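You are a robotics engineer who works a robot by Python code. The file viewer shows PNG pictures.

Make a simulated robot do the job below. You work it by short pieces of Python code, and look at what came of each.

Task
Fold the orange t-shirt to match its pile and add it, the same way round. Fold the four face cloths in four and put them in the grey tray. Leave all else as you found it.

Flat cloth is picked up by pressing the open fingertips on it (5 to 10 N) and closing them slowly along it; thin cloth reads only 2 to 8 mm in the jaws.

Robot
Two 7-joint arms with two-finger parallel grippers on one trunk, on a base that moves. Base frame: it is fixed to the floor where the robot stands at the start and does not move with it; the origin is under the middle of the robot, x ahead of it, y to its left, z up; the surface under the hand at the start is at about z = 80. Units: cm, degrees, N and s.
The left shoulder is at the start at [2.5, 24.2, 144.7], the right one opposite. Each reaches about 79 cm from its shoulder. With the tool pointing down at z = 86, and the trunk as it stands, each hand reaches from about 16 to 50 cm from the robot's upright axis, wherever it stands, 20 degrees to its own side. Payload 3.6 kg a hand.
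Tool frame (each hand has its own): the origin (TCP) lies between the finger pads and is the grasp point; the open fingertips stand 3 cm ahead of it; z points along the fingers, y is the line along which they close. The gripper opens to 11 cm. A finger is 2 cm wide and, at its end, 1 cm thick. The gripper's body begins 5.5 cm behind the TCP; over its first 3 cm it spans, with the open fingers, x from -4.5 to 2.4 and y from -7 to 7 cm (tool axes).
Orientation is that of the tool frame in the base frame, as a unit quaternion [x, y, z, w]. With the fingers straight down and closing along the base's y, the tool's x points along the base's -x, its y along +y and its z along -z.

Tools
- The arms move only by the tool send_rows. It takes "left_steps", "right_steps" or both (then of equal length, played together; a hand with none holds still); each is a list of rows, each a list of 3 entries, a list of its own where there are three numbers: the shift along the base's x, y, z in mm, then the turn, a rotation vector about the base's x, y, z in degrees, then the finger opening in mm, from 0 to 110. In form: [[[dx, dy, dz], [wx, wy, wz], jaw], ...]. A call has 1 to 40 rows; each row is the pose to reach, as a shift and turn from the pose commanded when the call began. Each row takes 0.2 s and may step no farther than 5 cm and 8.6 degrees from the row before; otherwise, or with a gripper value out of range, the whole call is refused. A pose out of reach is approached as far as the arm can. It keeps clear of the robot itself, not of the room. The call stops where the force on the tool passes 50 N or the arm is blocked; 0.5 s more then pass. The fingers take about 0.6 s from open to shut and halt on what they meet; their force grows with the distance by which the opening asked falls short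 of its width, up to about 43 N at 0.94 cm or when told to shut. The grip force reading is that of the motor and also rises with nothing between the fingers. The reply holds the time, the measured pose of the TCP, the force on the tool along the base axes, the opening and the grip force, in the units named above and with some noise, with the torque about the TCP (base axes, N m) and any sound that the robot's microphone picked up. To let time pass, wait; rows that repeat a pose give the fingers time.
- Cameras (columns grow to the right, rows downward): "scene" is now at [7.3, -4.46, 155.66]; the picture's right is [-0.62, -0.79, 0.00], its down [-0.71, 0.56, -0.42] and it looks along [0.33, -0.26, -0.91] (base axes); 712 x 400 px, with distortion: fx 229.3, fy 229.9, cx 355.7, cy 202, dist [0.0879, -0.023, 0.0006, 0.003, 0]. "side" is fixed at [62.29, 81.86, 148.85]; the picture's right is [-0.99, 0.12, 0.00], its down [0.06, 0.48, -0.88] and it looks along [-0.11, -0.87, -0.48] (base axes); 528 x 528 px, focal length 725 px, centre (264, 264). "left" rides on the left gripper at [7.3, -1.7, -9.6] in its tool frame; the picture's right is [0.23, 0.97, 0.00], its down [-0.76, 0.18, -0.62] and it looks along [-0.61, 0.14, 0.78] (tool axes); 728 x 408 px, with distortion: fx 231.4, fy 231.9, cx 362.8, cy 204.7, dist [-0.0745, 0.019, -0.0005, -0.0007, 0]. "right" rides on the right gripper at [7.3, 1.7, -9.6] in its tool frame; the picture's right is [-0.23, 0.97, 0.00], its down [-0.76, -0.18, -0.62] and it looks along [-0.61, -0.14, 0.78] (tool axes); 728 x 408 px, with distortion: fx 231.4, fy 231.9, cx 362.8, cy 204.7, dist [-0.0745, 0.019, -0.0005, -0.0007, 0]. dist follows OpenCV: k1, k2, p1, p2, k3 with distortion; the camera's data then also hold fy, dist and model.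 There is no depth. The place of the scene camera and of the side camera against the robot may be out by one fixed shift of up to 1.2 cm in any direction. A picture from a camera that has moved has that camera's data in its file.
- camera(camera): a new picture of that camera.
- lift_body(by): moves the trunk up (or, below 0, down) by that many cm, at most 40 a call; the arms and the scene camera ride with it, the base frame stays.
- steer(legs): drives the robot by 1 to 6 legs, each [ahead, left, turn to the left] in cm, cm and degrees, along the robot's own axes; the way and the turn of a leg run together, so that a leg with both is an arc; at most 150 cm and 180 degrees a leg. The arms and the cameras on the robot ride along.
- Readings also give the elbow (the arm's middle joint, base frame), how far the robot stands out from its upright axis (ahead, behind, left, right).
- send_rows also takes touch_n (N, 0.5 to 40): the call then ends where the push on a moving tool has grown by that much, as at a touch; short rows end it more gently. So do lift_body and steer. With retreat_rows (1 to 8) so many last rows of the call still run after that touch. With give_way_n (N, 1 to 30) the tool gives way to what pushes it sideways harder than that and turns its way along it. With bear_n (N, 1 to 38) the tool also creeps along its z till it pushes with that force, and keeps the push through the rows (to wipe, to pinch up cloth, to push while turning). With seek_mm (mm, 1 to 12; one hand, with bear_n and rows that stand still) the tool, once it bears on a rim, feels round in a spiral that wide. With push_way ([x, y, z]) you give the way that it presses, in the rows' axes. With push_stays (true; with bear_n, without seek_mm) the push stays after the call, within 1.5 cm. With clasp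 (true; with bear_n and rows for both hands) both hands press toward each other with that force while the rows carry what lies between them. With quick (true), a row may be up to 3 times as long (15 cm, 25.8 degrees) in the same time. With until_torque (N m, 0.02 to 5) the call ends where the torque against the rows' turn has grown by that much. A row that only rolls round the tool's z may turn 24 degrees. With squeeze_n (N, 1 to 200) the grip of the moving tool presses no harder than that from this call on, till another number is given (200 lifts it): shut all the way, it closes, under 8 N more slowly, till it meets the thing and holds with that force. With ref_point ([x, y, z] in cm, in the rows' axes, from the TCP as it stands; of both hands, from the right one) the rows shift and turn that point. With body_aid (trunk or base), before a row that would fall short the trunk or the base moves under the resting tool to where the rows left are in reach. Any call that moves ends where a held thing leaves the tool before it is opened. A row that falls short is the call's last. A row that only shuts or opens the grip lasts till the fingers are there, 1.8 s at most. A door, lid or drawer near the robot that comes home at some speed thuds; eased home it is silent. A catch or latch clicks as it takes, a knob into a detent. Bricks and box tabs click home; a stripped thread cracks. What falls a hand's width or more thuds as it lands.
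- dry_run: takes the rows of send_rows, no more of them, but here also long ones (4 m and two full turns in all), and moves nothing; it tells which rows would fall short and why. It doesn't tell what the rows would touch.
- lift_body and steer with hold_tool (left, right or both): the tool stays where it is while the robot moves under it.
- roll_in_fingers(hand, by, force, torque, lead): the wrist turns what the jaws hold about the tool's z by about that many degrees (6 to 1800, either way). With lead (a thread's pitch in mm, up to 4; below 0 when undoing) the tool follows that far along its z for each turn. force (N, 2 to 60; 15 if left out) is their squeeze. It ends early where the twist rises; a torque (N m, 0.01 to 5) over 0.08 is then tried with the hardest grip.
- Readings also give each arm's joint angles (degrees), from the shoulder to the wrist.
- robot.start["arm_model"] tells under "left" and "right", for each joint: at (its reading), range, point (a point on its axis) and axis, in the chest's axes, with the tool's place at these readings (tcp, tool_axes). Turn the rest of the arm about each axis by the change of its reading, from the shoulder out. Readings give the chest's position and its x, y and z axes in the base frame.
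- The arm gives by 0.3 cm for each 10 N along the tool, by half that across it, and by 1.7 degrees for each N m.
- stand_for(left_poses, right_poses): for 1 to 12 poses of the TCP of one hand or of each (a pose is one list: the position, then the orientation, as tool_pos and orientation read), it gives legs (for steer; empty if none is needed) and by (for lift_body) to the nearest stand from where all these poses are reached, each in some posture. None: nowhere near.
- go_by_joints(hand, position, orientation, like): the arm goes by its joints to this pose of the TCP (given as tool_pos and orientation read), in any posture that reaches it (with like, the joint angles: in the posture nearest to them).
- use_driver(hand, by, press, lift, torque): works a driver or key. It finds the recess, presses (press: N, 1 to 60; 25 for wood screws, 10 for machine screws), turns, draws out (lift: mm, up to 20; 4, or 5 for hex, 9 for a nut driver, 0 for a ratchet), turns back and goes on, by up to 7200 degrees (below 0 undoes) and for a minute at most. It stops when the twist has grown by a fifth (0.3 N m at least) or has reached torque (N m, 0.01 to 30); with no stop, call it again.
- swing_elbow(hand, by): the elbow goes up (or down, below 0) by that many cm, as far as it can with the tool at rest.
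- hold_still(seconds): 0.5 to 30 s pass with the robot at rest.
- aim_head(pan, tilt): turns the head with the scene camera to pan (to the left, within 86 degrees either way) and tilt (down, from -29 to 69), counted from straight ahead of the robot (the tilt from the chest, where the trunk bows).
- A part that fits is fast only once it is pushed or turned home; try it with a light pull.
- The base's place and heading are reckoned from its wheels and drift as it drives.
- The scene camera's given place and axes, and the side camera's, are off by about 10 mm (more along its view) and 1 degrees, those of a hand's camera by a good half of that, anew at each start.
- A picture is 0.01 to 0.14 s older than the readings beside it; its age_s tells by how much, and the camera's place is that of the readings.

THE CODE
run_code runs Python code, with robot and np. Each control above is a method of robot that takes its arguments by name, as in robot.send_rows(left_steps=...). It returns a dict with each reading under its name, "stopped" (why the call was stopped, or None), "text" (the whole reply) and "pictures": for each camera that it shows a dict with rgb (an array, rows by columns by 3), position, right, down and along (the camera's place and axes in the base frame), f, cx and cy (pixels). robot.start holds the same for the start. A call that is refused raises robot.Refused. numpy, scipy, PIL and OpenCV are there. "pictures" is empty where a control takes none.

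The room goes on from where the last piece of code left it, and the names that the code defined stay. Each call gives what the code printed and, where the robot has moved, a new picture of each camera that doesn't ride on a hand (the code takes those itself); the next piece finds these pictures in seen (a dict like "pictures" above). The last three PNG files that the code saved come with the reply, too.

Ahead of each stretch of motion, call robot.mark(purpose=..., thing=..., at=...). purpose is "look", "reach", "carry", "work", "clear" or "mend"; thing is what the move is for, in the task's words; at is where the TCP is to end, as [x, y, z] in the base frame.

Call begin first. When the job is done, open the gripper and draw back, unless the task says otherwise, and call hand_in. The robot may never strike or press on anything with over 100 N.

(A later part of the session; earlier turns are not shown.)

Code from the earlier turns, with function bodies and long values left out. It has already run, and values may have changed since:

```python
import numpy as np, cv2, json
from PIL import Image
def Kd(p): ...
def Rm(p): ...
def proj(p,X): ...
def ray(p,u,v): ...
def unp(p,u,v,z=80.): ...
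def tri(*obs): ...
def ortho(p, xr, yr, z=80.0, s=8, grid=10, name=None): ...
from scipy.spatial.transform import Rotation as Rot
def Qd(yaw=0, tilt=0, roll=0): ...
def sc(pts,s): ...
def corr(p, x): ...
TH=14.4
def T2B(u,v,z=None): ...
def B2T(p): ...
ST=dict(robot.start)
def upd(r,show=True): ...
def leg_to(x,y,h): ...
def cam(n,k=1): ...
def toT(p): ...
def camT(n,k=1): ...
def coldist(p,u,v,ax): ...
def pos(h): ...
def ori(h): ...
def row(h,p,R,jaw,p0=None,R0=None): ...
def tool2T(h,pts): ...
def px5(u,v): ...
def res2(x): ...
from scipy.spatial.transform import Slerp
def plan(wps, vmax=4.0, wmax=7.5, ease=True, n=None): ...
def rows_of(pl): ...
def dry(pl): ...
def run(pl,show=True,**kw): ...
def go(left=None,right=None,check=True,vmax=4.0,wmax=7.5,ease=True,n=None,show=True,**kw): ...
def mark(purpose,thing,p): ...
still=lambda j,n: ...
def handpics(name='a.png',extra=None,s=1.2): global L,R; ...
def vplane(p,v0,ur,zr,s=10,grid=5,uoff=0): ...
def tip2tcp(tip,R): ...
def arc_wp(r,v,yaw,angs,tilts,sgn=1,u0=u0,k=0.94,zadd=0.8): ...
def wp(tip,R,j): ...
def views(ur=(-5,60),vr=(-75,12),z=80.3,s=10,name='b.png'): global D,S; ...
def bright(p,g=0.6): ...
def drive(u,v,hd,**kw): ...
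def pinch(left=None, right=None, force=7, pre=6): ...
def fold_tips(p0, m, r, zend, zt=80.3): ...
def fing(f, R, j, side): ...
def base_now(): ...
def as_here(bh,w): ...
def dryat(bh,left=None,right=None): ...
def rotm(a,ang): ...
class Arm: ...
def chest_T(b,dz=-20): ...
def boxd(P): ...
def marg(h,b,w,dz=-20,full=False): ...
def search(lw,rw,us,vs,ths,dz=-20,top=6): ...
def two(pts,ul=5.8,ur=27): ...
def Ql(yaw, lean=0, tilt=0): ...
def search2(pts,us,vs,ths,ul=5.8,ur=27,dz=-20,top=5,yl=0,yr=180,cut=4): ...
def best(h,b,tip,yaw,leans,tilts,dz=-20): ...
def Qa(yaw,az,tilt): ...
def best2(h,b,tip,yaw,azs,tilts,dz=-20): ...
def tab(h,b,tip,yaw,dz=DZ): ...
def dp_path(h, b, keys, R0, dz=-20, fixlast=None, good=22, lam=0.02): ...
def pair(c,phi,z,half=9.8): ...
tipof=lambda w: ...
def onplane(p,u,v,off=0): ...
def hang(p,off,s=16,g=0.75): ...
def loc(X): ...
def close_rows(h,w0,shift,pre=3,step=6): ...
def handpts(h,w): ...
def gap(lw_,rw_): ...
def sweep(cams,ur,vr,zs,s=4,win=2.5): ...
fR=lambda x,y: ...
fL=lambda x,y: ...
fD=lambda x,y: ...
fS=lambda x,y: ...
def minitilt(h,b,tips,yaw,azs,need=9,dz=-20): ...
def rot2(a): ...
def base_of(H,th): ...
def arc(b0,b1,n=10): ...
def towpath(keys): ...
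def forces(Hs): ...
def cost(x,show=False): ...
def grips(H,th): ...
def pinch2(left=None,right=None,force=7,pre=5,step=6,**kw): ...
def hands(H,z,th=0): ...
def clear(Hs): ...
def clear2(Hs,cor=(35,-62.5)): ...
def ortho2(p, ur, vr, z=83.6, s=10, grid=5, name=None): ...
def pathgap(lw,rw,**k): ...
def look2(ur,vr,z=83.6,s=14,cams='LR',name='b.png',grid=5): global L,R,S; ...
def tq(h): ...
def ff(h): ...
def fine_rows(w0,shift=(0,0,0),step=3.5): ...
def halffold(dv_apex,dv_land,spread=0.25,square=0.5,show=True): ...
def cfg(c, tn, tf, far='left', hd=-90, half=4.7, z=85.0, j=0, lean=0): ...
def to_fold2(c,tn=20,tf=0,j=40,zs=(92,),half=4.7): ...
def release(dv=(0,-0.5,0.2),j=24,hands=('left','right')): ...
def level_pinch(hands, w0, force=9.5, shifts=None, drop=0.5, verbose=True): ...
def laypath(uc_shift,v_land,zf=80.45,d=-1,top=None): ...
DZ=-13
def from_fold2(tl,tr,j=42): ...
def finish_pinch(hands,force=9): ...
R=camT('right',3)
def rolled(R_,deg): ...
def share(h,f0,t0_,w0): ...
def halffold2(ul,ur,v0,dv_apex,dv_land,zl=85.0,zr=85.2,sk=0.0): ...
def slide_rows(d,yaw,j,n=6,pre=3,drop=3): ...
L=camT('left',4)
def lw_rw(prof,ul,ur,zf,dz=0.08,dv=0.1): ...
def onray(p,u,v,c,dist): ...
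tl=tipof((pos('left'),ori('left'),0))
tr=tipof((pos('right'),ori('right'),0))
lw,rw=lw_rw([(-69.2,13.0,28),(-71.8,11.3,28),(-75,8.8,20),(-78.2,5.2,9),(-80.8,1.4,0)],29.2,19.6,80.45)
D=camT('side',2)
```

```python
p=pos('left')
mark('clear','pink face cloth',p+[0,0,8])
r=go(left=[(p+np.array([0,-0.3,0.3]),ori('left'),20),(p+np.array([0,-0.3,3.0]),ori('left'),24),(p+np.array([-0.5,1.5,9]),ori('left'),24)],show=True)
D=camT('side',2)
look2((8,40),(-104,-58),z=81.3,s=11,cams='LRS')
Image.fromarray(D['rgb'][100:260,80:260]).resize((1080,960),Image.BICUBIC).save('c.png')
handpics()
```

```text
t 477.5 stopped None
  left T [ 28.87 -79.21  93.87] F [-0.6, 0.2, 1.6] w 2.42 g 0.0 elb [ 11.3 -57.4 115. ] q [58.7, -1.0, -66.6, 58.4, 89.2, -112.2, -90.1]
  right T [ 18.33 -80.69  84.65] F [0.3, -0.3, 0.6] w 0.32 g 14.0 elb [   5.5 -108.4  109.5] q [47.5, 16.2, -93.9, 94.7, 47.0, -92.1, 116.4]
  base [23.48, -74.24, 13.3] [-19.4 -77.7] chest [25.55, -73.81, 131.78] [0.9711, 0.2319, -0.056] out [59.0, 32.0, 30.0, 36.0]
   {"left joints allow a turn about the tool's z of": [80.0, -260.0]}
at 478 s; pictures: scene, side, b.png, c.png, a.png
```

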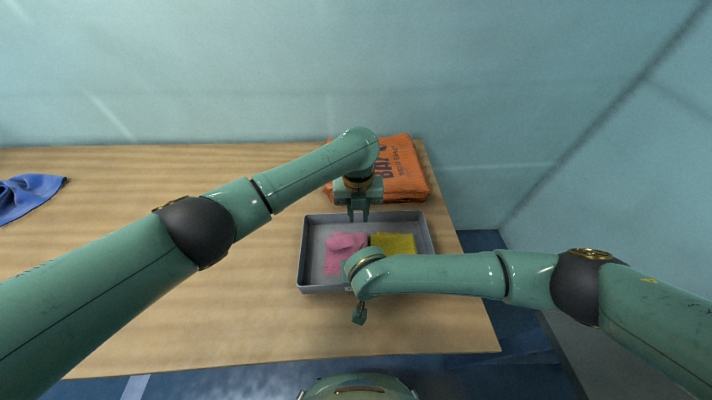

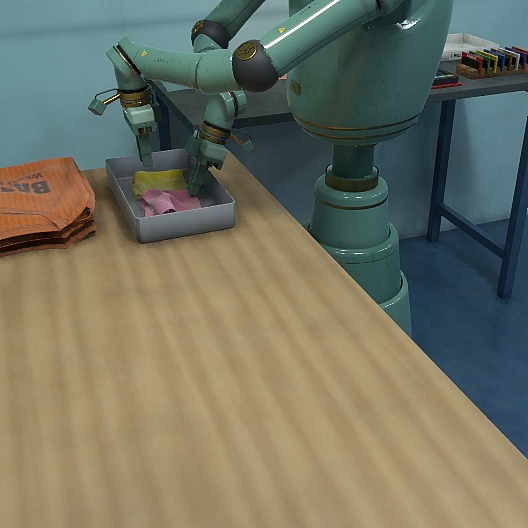

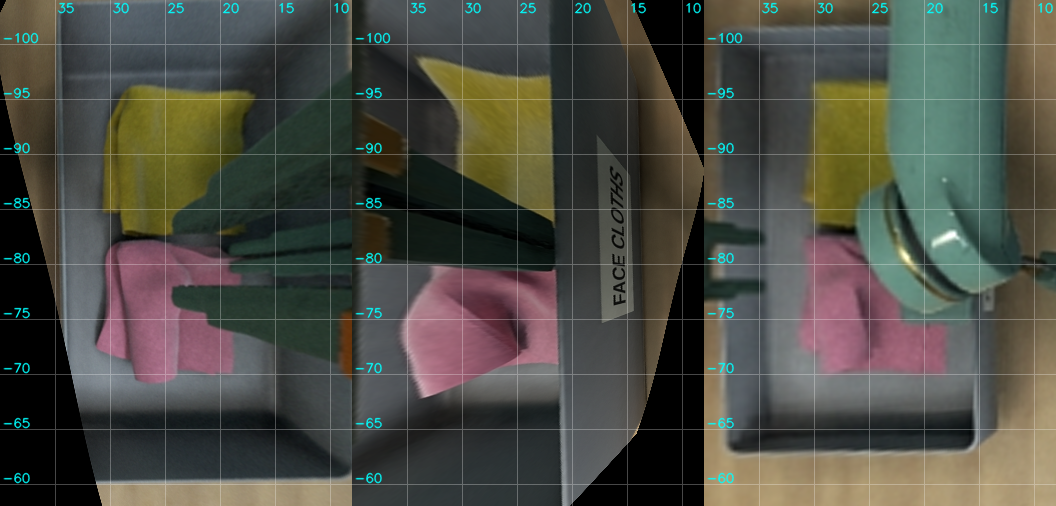

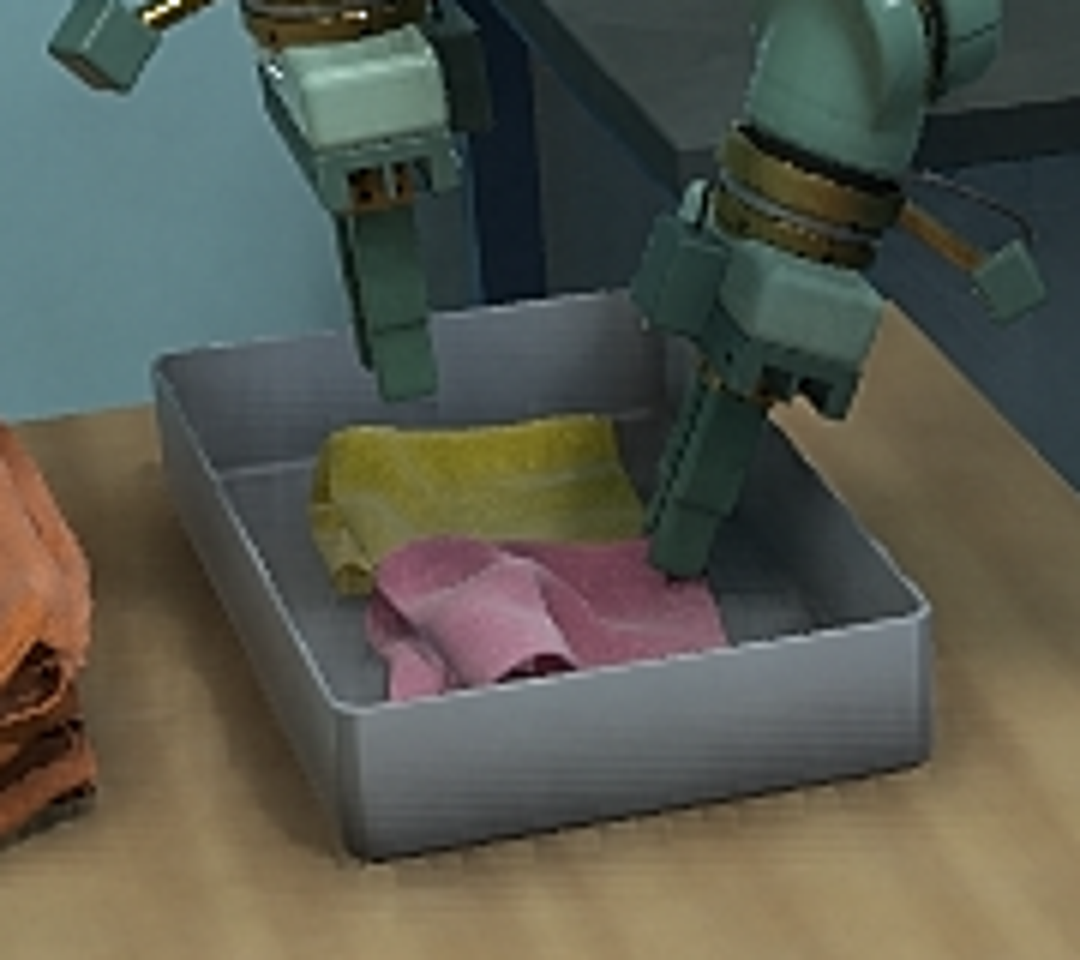

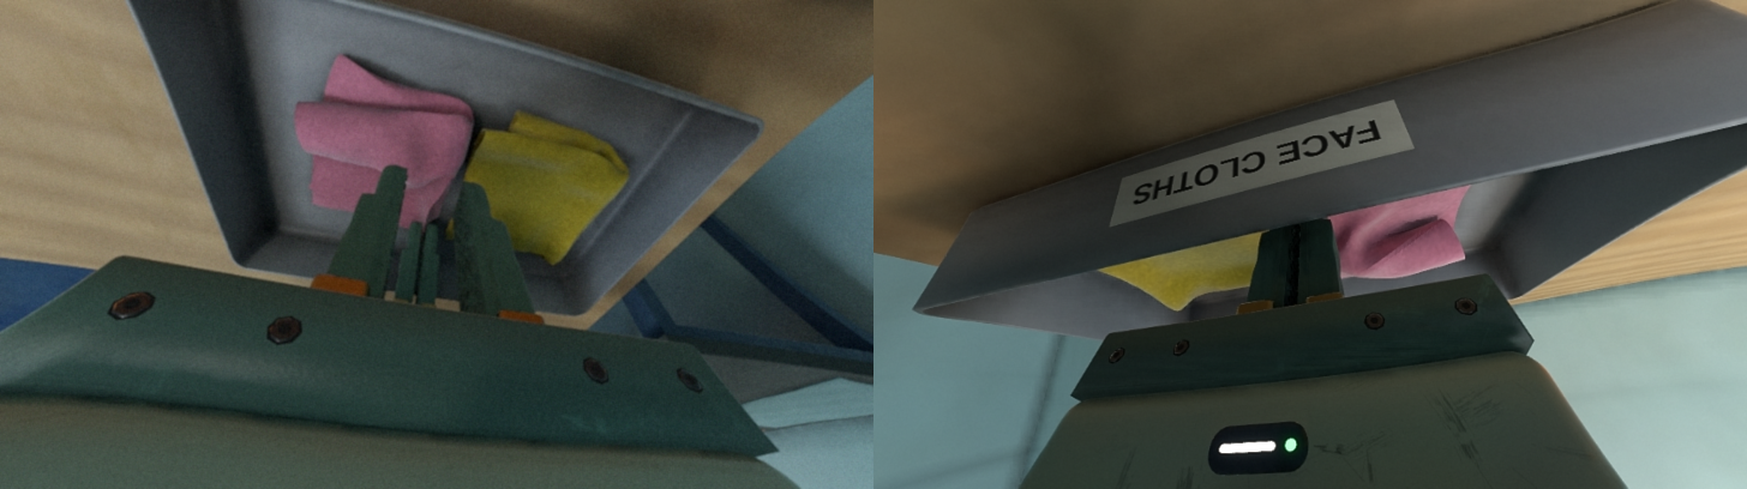

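```python
for bu in(-20.5,-23):
  for lean in(0,-15,-30):
    Rx=Rot.from_euler('x',lean,degrees=True); b=(bu,-99.3,-90)
    print(bu,lean,np.round((Rx*Qd(0)).apply([0,0,1]),2),[(round(marg('left',b,wp([6,v,85],Rx*Qd(180),0),DZ)),round(marg('right',b,wp([-15.3,v,85],Rx*Qd(0),0),DZ))) for v in(-151,-145,-140,-135,-128)])
for lean in(0,-15,-30):
    Rx=Rot.from_euler('x',lean,degrees=True); b=(-31,-99.3,-90)
    print('salmon',lean,[(round(marg('left',b,wp([-22.7,v,85],Rx*Qd(180),0),DZ)),round(marg('right',b,wp([-45,v,85],Rx*Qd(0),0),DZ))) for v in(-162,-156,-151,-145,-140,-135,-128)])
print(tri((L,303/1.2,104/1.2),(R,(1464-874)/1.2,258/1.2)))
```

```text
-20.5 0 [ 0.  0. -1.] [(27, -4), (48, 16), (47, 22), (36, 25), (23, 27)]
-20.5 -15 [ 0.   -0.26 -0.97] [(46, 13), (46, 22), (36, 25), (27, 27), (16, 23)]
-20.5 -30 [ 0.   -0.5  -0.87] [(51, 20), (39, 24), (30, 26), (22, 27), (14, 3)]
-23 0 [ 0.  0. -1.] [(27, -9), (48, 10), (47, 17), (36, 20), (24, 23)]
-23 -15 [ 0.   -0.26 -0.97] [(45, 8), (47, 17), (36, 21), (27, 22), (17, 23)]
-23 -30 [ 0.   -0.5  -0.87] [(52, 15), (39, 20), (30, 22), (23, 23), (15, 3)]
salmon 0 [(-21, -17), (1, 6), (18, 24), (38, 44), (46, 50), (44, 39), (31, 26)]
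salmon -15 [(-2, 4), (19, 25), (36, 42), (46, 49), (43, 39), (35, 30), (23, 19)]
salmon -30 [(13, 18), (32, 38), (44, 53), (47, 42), (38, 33), (30, 26), (3, 7)]
(array([ 28.20988462, -70.35950746,  83.05467555]), [0.26925364726631157, 0.26925364726629675])
at 478 s; pictures: none, as the robot has not moved
```

```python
def rel2T(w,bfrom):
    # pose planned for stand bfrom -> same pose against the robot as it stands now
    b=base_now(); Ra=Rot.from_euler('z',b[2]-bfrom[2],degrees=True)
    return (Ra.apply(np.array(w[0])-[bfrom[0],bfrom[1],0])+[b[0],b[1],0],Ra*w[1],w[2])
BT=(-21.0,-99.3,-90); Lx=Rot.from_euler('x',-15,degrees=True)
lready=rel2T(wp([5.8,-146,92],Lx*Qd(180),10),BT); rready=rel2T(wp([-15.2,-146,92],Lx*Qd(0),10),BT)
print(np.round(lready[0],1),np.round(rready[0],1))
p=pos('right'); pl_=pos('left'); sl=Slerp([0,1],Rot.concatenate([ori('left'),lready[1]]))
rw=[(p+np.array([0,-0.4,0.3]),ori('right'),22),(p+np.array([0.3,-0.3,3.2]),ori('right'),26),wp([22.5,-77.5,86.6],Qd(0,18,0),44),wp([25.4,-75.2,85.3],Qd(0,8,0),52)]
lw=[(pl_+(lready[0]-pl_)*f,sl(g),24+(10-24)*f) for f,g in((0.12,0.1),(0.35,0.3),(0.7,0.65),(1,1))]
print(pathgap(lw,rw))
mark('clear','pink face cloth',rw[-1][0])
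r=go(left=lw,right=rw)
look2((8,40),(-104,-58),z=82,s=11,cams='LRS')
handpics()
```

```text
[ 27.  -51.8  94.9] [ 26.6 -72.8  94.9]
7.3
t 481.2 stopped None
  left T [ 27.13 -51.83  94.88] F [-0.5, -0.4, 0.7] w 1.01 g 0.0 elb [  0.4 -32.7 114.3] q [39.5, 47.1, -53.1, 104.1, 74.9, -96.9, -14.8]
  right T [ 24.95 -75.13  88.29] F [0.2, -0.4, 0.4] w 5.13 g 0.0 elb [   9.2 -100.2  113. ] q [55.5, 1.1, -83.2, 69.1, 73.5, -94.7, 97.2]
  base [23.48, -74.24, 13.3] [-19.4 -77.7] chest [25.55, -73.78, 131.84] [0.9711, 0.2319, -0.0558] out [50.0, 32.0, 53.0, 30.0]
   {"left joints allow a turn about the tool's z of": [160.0, -230.0], "right joints allow a turn about the tool's z of": [90.0, -270.0]}
at 481 s; pictures: scene, side, b.png, a.png
```

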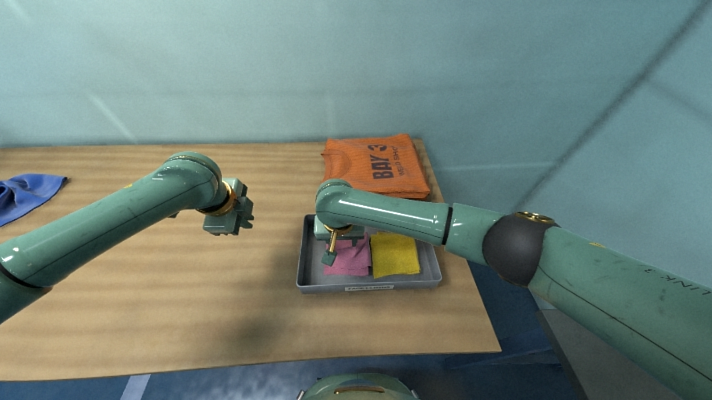

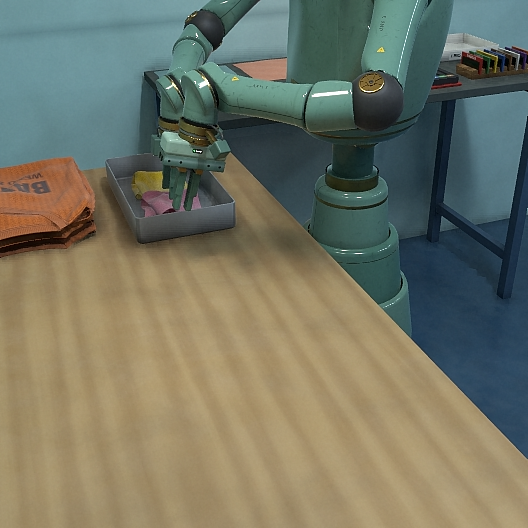

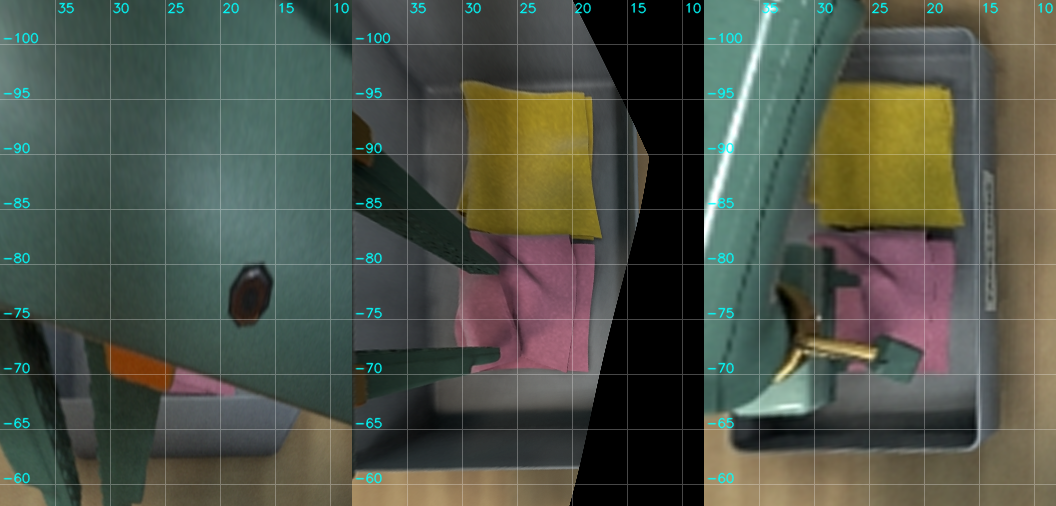

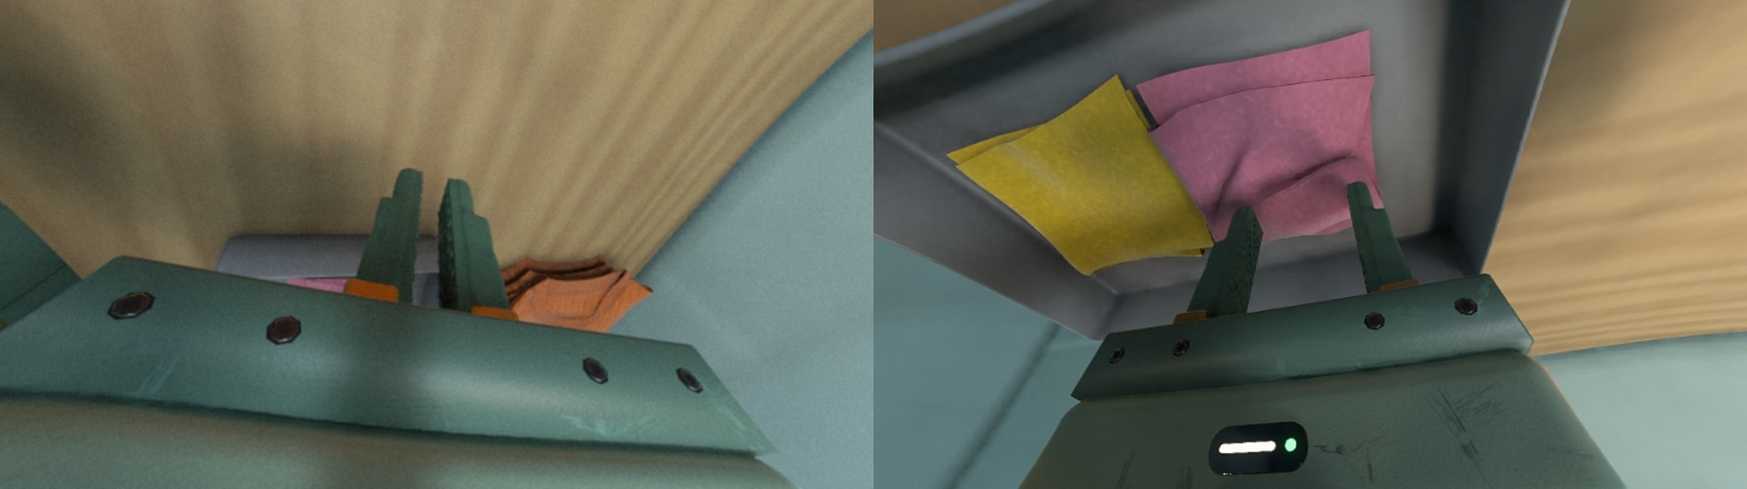

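```python
mark('work','pink face cloth',[28.5,-75,85])
r=go(right=[wp([25.5,-74.9,83.9],Qd(0,8,0),50),wp([26.9,-74.9,82.6],Qd(0,8,0),50)],vmax=1.2,show=False)
print(ff('right'),pos('right'))
r=upd(robot.send_rows(right_steps=slide_rows((2.0,0),0,50,n=5,pre=1,drop=4),bear_n=4,push_way=[0,0,-1]),False)
print(ff('right'),pos('right'))
p=pos('right')
mark('clear','pink face cloth',p+[-2,0,7])
r=go(right=[(p+[0,0,2.5],ori('right'),50),(p+[-3,0.5,8],ori('right'),40)])
D=camT('side',2)
look2((8,40),(-104,-58),z=81.8,s=11,cams='RS')
Image.fromarray(D['rgb'][100:260,80:260]).resize((1080,960),Image.BICUBIC).save('c.png')
handpics()
```

```text
[-0.31544394 -0.02225135  0.2       ] [ 26.5081019 -74.9096723  85.52     ]
[-0.2683236  -0.24083697  0.6       ] [ 28.47497998 -74.9294359   84.3       ]
t 486.0 stopped None
  left T [ 27.13 -51.85  94.89] F [-0.6, -0.3, 0.9] w 1.01 g 0.0 elb [  0.4 -32.7 114.3] q [39.6, 47.1, -53.1, 104.1, 74.9, -96.9, -14.9]
  right T [ 25.52 -74.5   92.31] F [0.1, -0.1, 0.2] w 3.91 g 0.0 elb [  10.1 -100.4  114.1] q [57.8, 1.3, -79.6, 73.0, 78.2, -102.0, 100.3]
  base [23.48, -74.24, 13.3] [-19.4 -77.7] chest [25.57, -73.8, 131.85] [0.9711, 0.2318, -0.0559] out [50.0, 32.0, 53.0, 30.0]
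   {"right joints allow a turn about the tool's z of": [70.0, -270.0]}
at 486 s; pictures: scene, side, b.png, c.png, a.png
```

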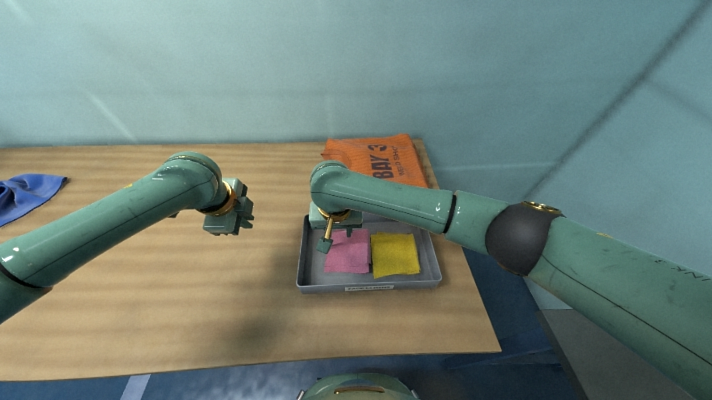

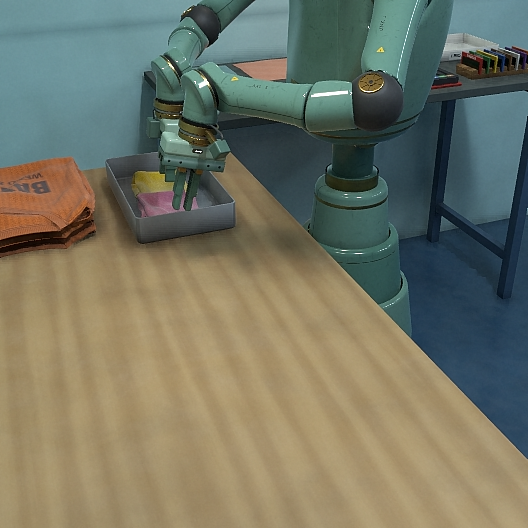

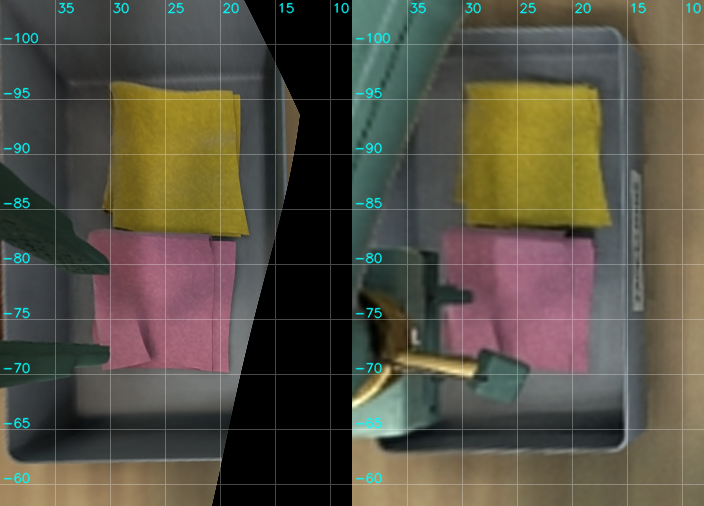

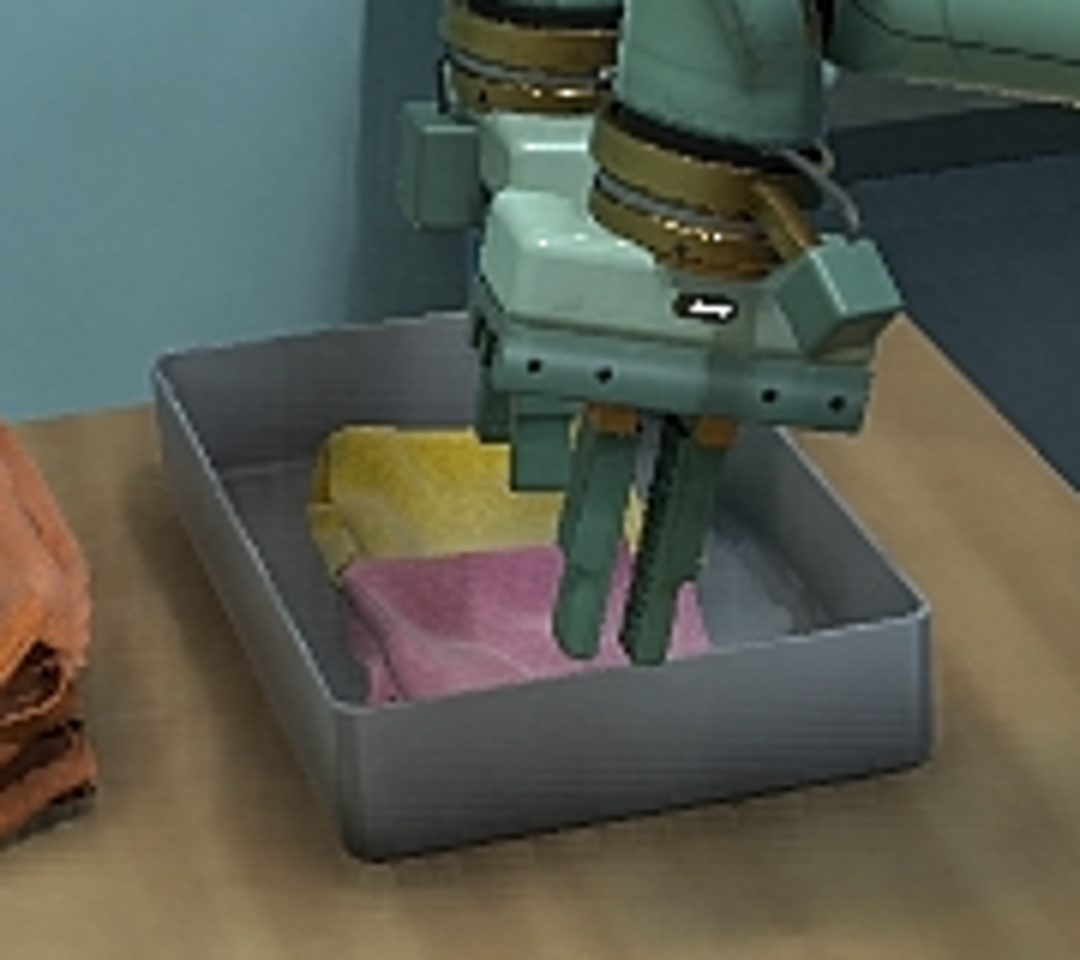

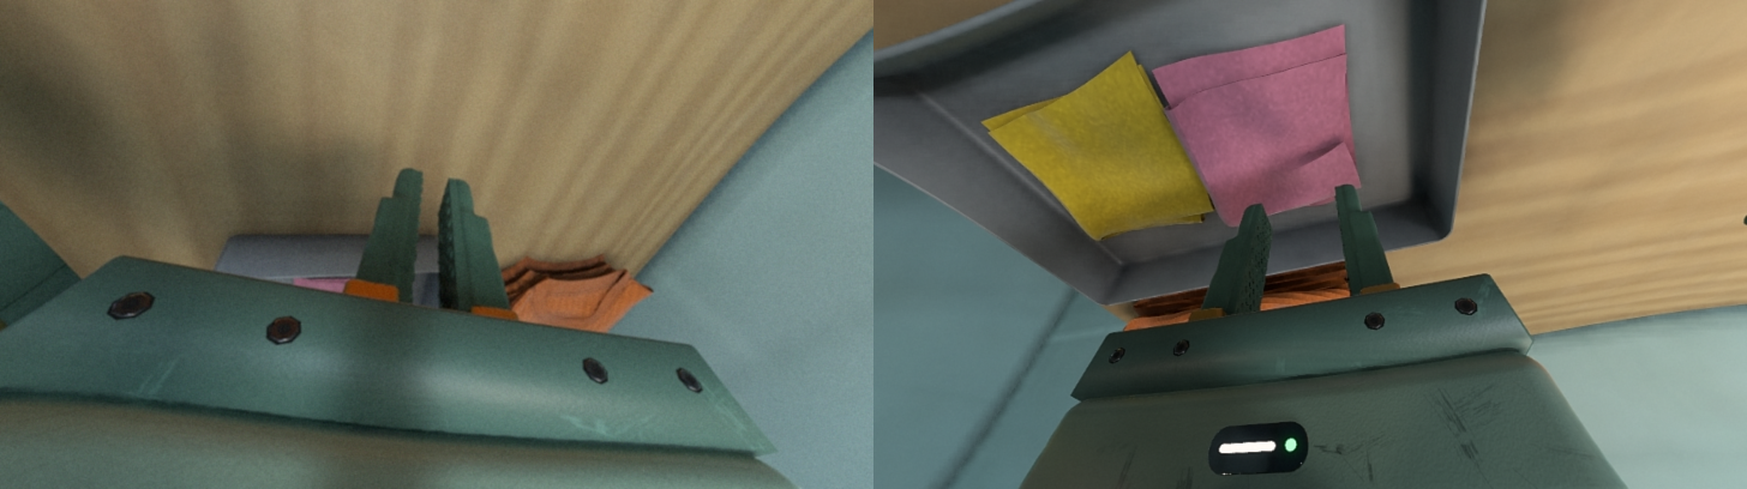

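```python
def drives(pts,**kw):
    x0,y0,h0=ST['robot x, y, heading']; legs=[]
    for u,v,hd in pts:
        x,y=T2B(u,v)[:2]; h=TH+hd; t=(h-h0+180)%360-180; a=np.radians(h0+t/2); d=np.array([x-x0,y-y0])
        k=1 if abs(t)<1e-3 else np.radians(t/2)/np.sin(np.radians(t/2))
        legs.append([float(k*(d[0]*np.cos(a)+d[1]*np.sin(a))),float(k*(-d[0]*np.sin(a)+d[1]*np.cos(a))),float(t)]); x0,y0,h0=x,y,h
    print(np.round(legs,1)); return upd(robot.steer(legs=legs,**kw))
mark('reach','teal face cloth',[-15,-150,93])
r=drives([(-23,-89,-45),(-22,-99.3,-90)])
look2((-50,12),(-180,-112),z=85,s=9,cams='LRS')
```

```text
[[  1.1 -12.  -43.9]
 [ 10.2  -3.1 -45. ]]
t 490.8 stopped None
  left T [   5.33 -144.8    94.86] F [-0.2, 0.4, 0.9] w 1.01 g 0.0 elb [  23.8 -117.6  114.3] q [39.6, 47.0, -53.1, 104.1, 74.9, -96.9, -14.9]
  right T [ -17.32 -143.8    92.28] F [-0.1, 0.0, 0.2] w 3.91 g 0.1 elb [ -43.6 -129.   114.1] q [57.8, 1.3, -79.6, 72.9, 78.2, -102.0, 100.3]
  base [26.21, -95.64, -75.1] [-22.1 -99.2] chest [26.9, -97.48, 131.85] [0.2589, -0.9643, -0.0562] out [50.0, 31.0, 53.0, 30.0]
at 491 s; pictures: scene, side, b.png
```

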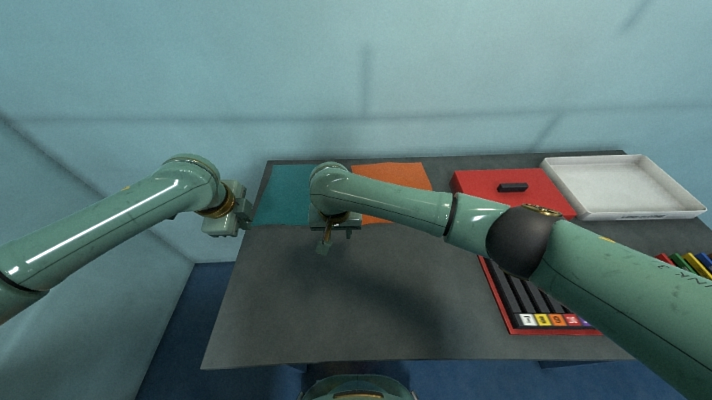

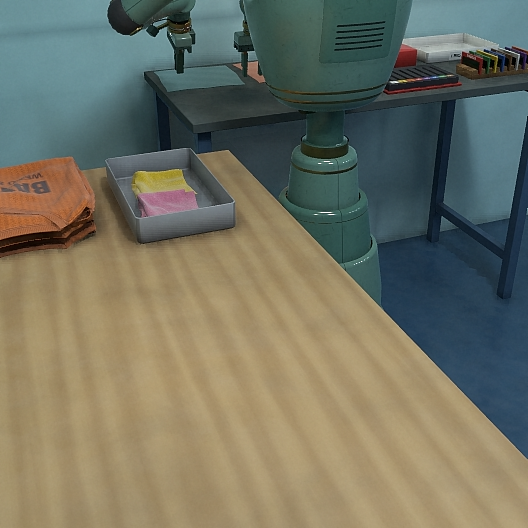

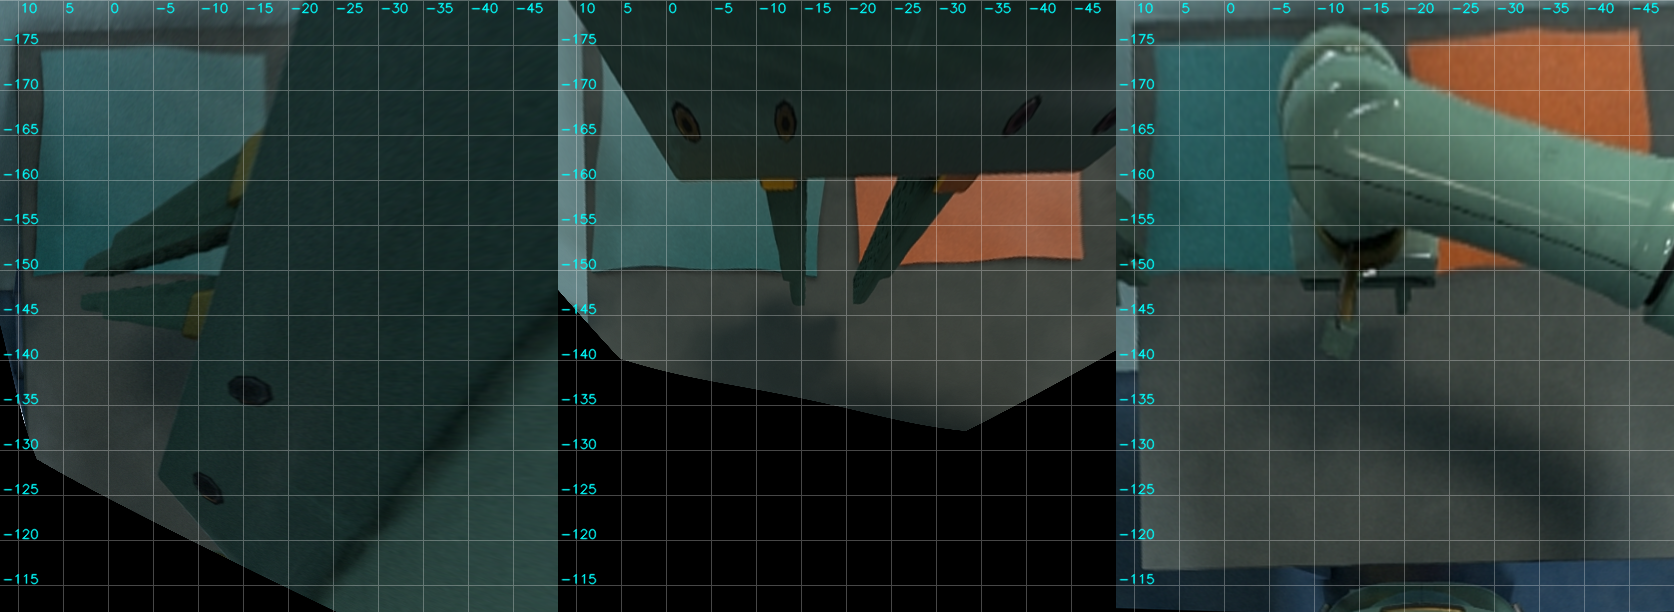

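```python
Lx=Rot.from_euler('x',-17,degrees=True)
lw=[wp([6.3,-150.0,89.5],Lx*Qd(180),10),wp([6.6,-152.3,86.0],Lx*Qd(180),10)]
rw=[wp([-15.5,-150.0,89.0],Lx*Qd(0),10),wp([-15.1,-152.3,86.2],Lx*Qd(0),10)]
rw[0]=(rw[0][0],Slerp([0,1],Rot.concatenate([ori('right'),rw[1][1]]))(0.85),14)
print(pathgap(lw,rw))
mark('reach','teal face cloth',lw[-1][0])
r=go(left=lw,right=rw)
look2((-22,12),(-178,-142),z=85,s=16,cams='LRS')
handpics()
```

```text
9.2
t 495.3 stopped None
  left T [   6.59 -151.41   88.94] F [-0.4, 0.7, 1.0] w 1.01 g 0.1 elb [  19.5 -120.3  112.2] q [41.7, 37.0, -53.3, 80.0, 65.8, -81.5, -33.3]
  right T [ -15.12 -151.36   89.1 ] F [-0.6, 0.0, 0.3] w 1.03 g 0.0 elb [ -37.  -129.2  116.4] q [62.4, -10.8, -87.5, 43.6, 68.6, -77.6, -4.5]
  base [26.21, -95.63, -75.0] [-22.1 -99.1] chest [26.92, -97.47, 131.87] [0.2593, -0.9642, -0.0559] out [57.0, 31.0, 49.0, 30.0]
   {"left joints allow a turn about the tool's z of": [140.0, -250.0], "right joints allow a turn about the tool's z of": [190.0, -170.0]}
at 495 s; pictures: scene, side, b.png, a.png
```

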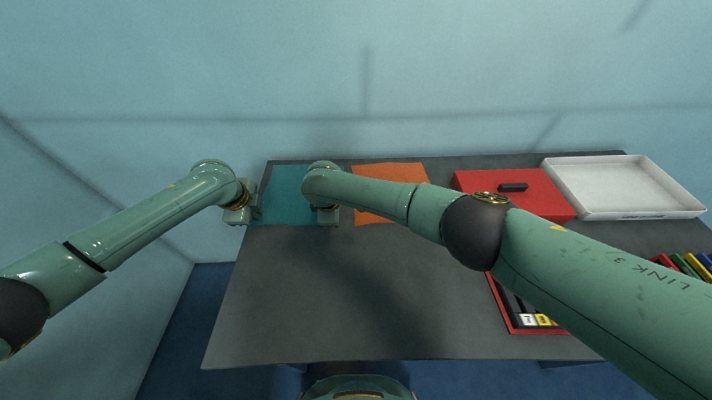

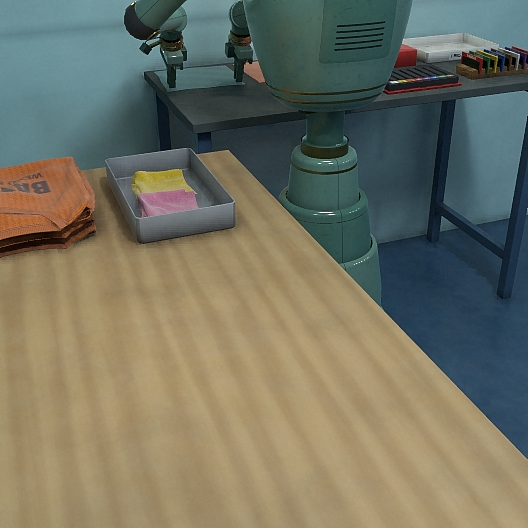

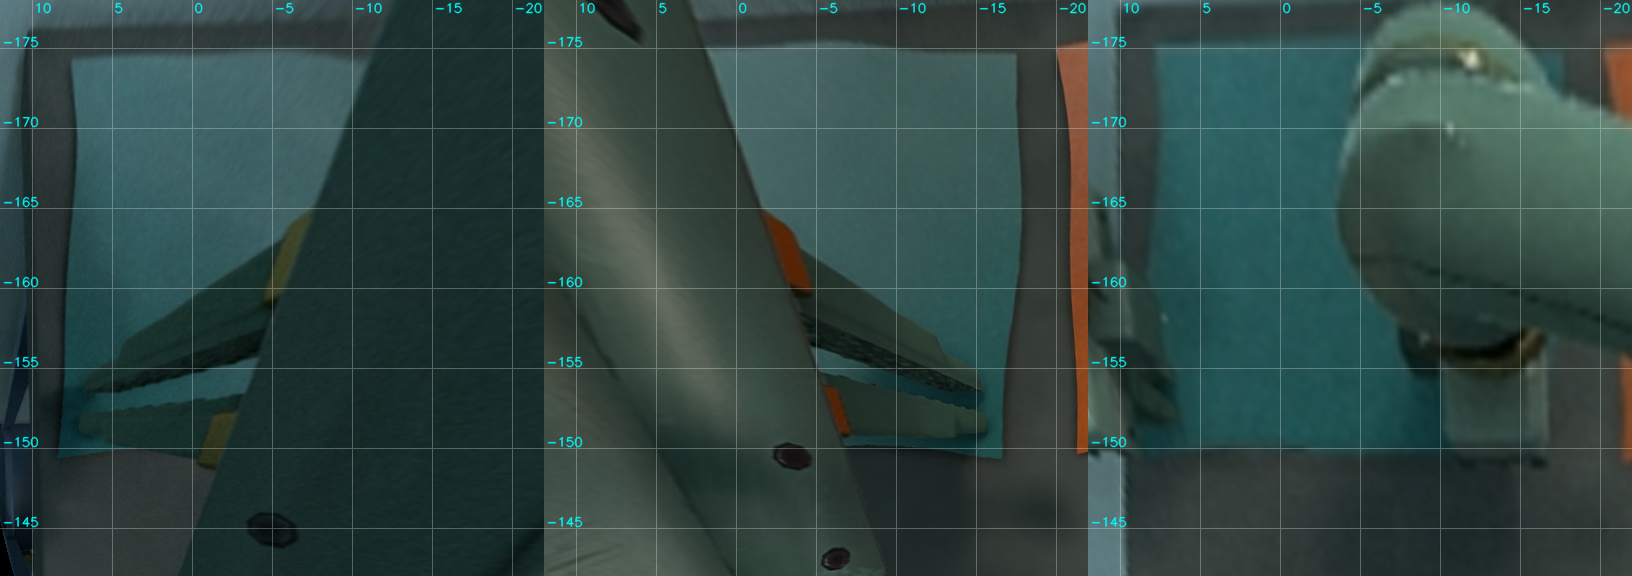

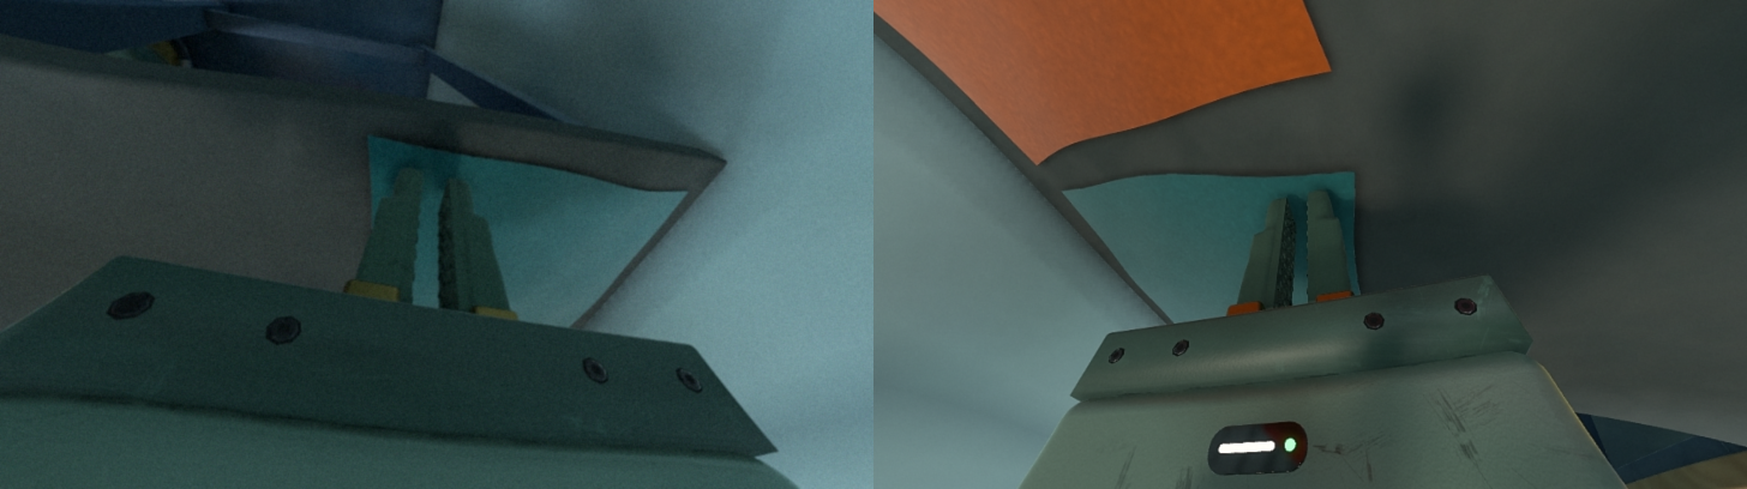

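```python
mark('work','teal face cloth',[6.3,-128.4,88.3])
lrow=slide_rows((-0.3,23),0,10,n=15,pre=4,drop=5); rrow=slide_rows((-0.4,23),0,10,n=15,pre=4,drop=5)
t=robot.dry_run(left_steps=lrow,right_steps=rrow)['text']; print(t[:200])
assert 'every row is in reach' in t
r=upd(robot.send_rows(left_steps=lrow,right_steps=rrow,bear_n=5.5,push_way=[0,0,-1]))
look2((-22,12),(-158,-120),z=85,s=16,cams='LRS')
handpics()
```

```text
every row is in reach
t 499.6 stopped None
  left T [   6.25 -128.64   88.14] F [0.9, -4.2, 6.1] w 0.94 g 0.1 elb [  28.7 -106.9  115.3] q [12.6, 61.6, -55.9, 125.6, 46.6, -79.9, -4.2]
  right T [ -15.51 -128.54   88.26] F [-0.6, -3.6, 4.5] w 0.99 g 0.0 elb [ -44.2 -125.2  109.5] q [48.5, 2.4, -97.3, 96.9, 63.2, -110.8, 44.9]
  base [26.21, -95.63, -75.1] [-22.1 -99.1] chest [26.9, -97.51, 131.87] [0.2592, -0.9642, -0.0562] out [34.0, 31.0, 58.0, 30.0]
   {"left joints allow a turn about the tool's z of": [180.0, -230.0], "right joints allow a turn about the tool's z of": [150.0, -230.0]}
at 500 s; pictures: scene, side, b.png, a.png
```

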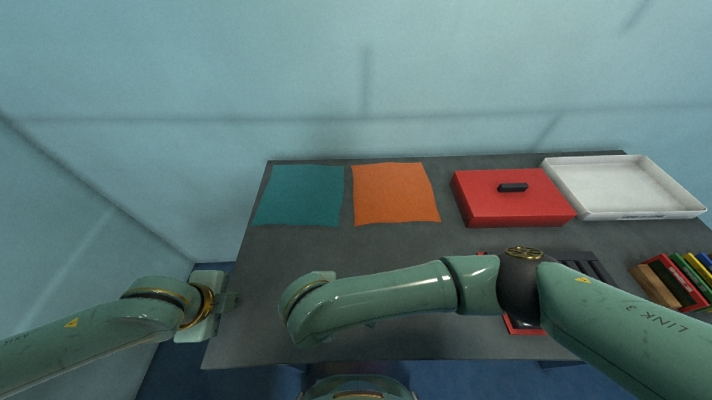

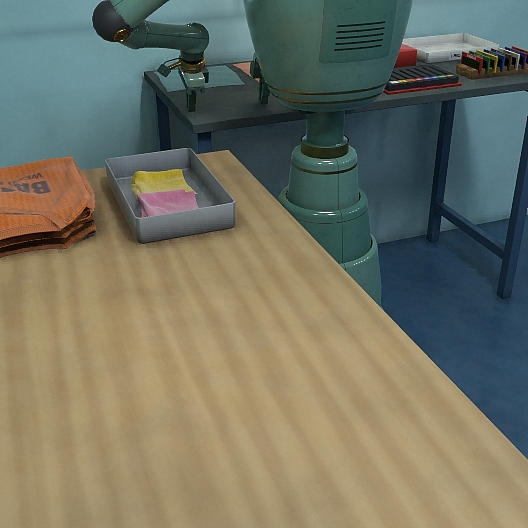

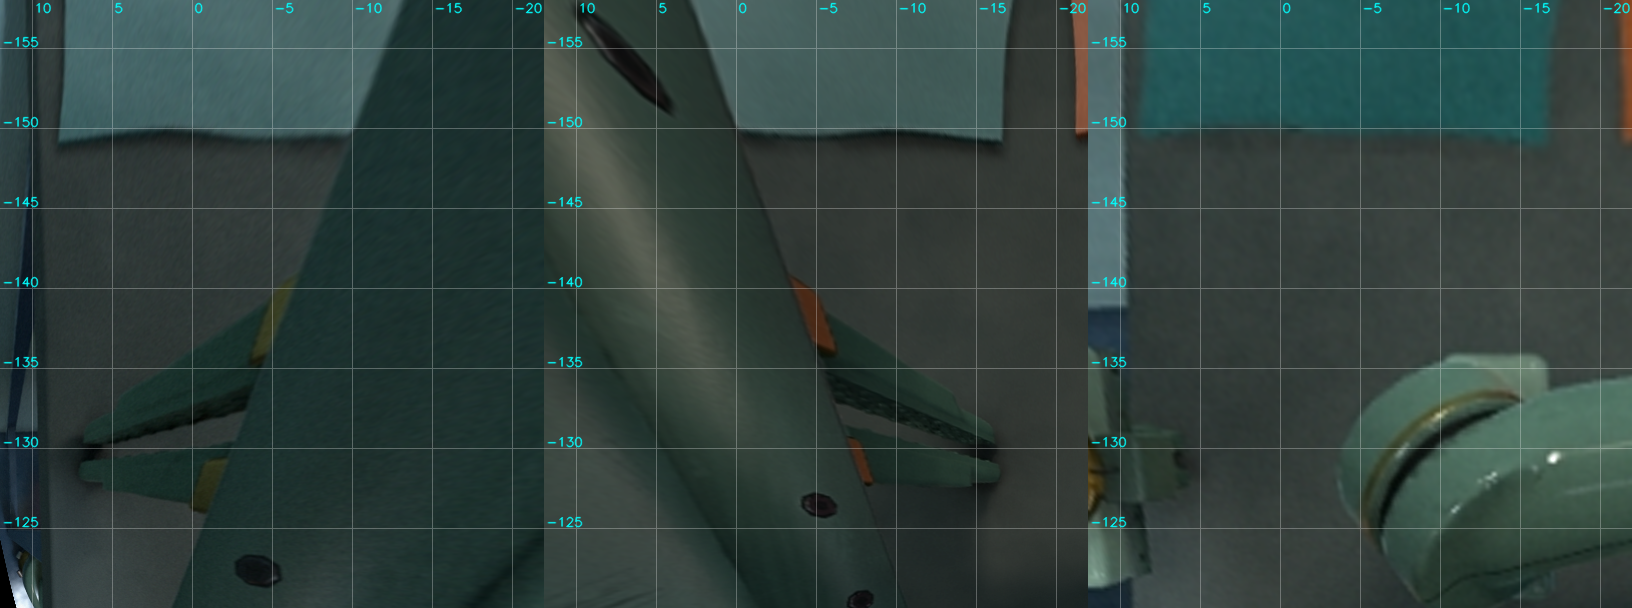

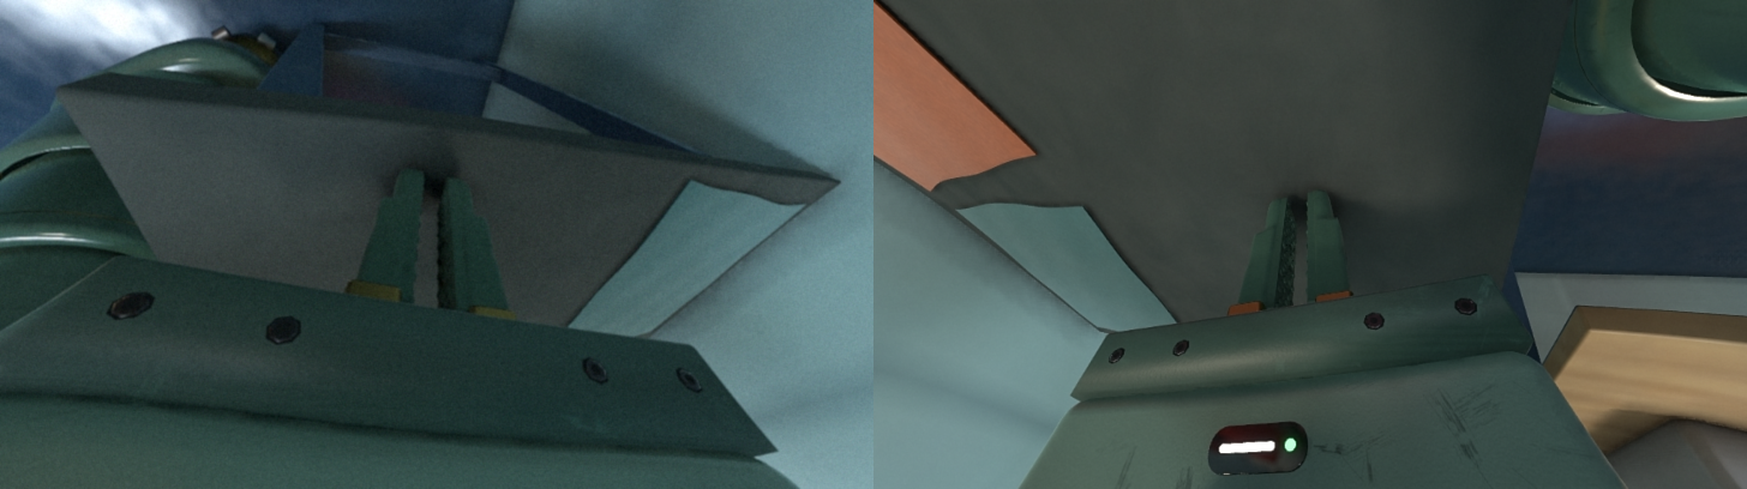

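```python
b0=base_now()
for tilt in(0,10,20,30):
    print(tilt,[round(marg('right',b0,wp([-15.0,v,85.3],Qd(0,tilt),0),DZ)) for v in(-153.5,-152.5,-150,-140,-130)],[round(marg('left',b0,wp([6.5,v,85.3],Qd(180,tilt),0),DZ)) for v in(-153.5,-152.5,-150,-140,-130)])
for lean in (-3,-6,-10):
    Rx=Rot.from_euler('x',lean,degrees=True)
    print('lean',lean,[round(marg('right',b0,wp([-15.0,v,85.3],Rx*Qd(0,15),0),DZ)) for v in(-153.5,-152.5,-150,-140,-130)])
print(ST['trunk travel left (down, up)'] if 'trunk travel left (down, up)' in ST else None)
for dz in(-13,-18,-23):
    print(dz,[round(marg('right',b0,wp([-15.0,v,85.3],Qd(0,0),0),dz)) for v in(-153.5,-152.5,-150,-140,-130)])
```

```text
0 [-14, -11, -4, 19, 24] [17, 21, 30, 47, 27]
10 [-8, -5, 4, 26, 31] [15, 18, 27, 49, 29]
20 [-3, 1, 9, 33, 37] [11, 14, 23, 53, 33]
30 [-1, 3, 11, 38, 43] [4, 8, 16, 48, 39]
lean -3 [-2, 3, 10, 30, 34]
lean -6 [3, 6, 14, 31, 35]
lean -10 [7, 10, 18, 32, 35]
[-43.2, 33.1]
-13 [-14, -11, -4, 19, 24]
-18 [-5, -2, 7, 22, 25]
-23 [5, 9, 16, 23, 24]
at 500 s; pictures: none, as the robot has not moved
```

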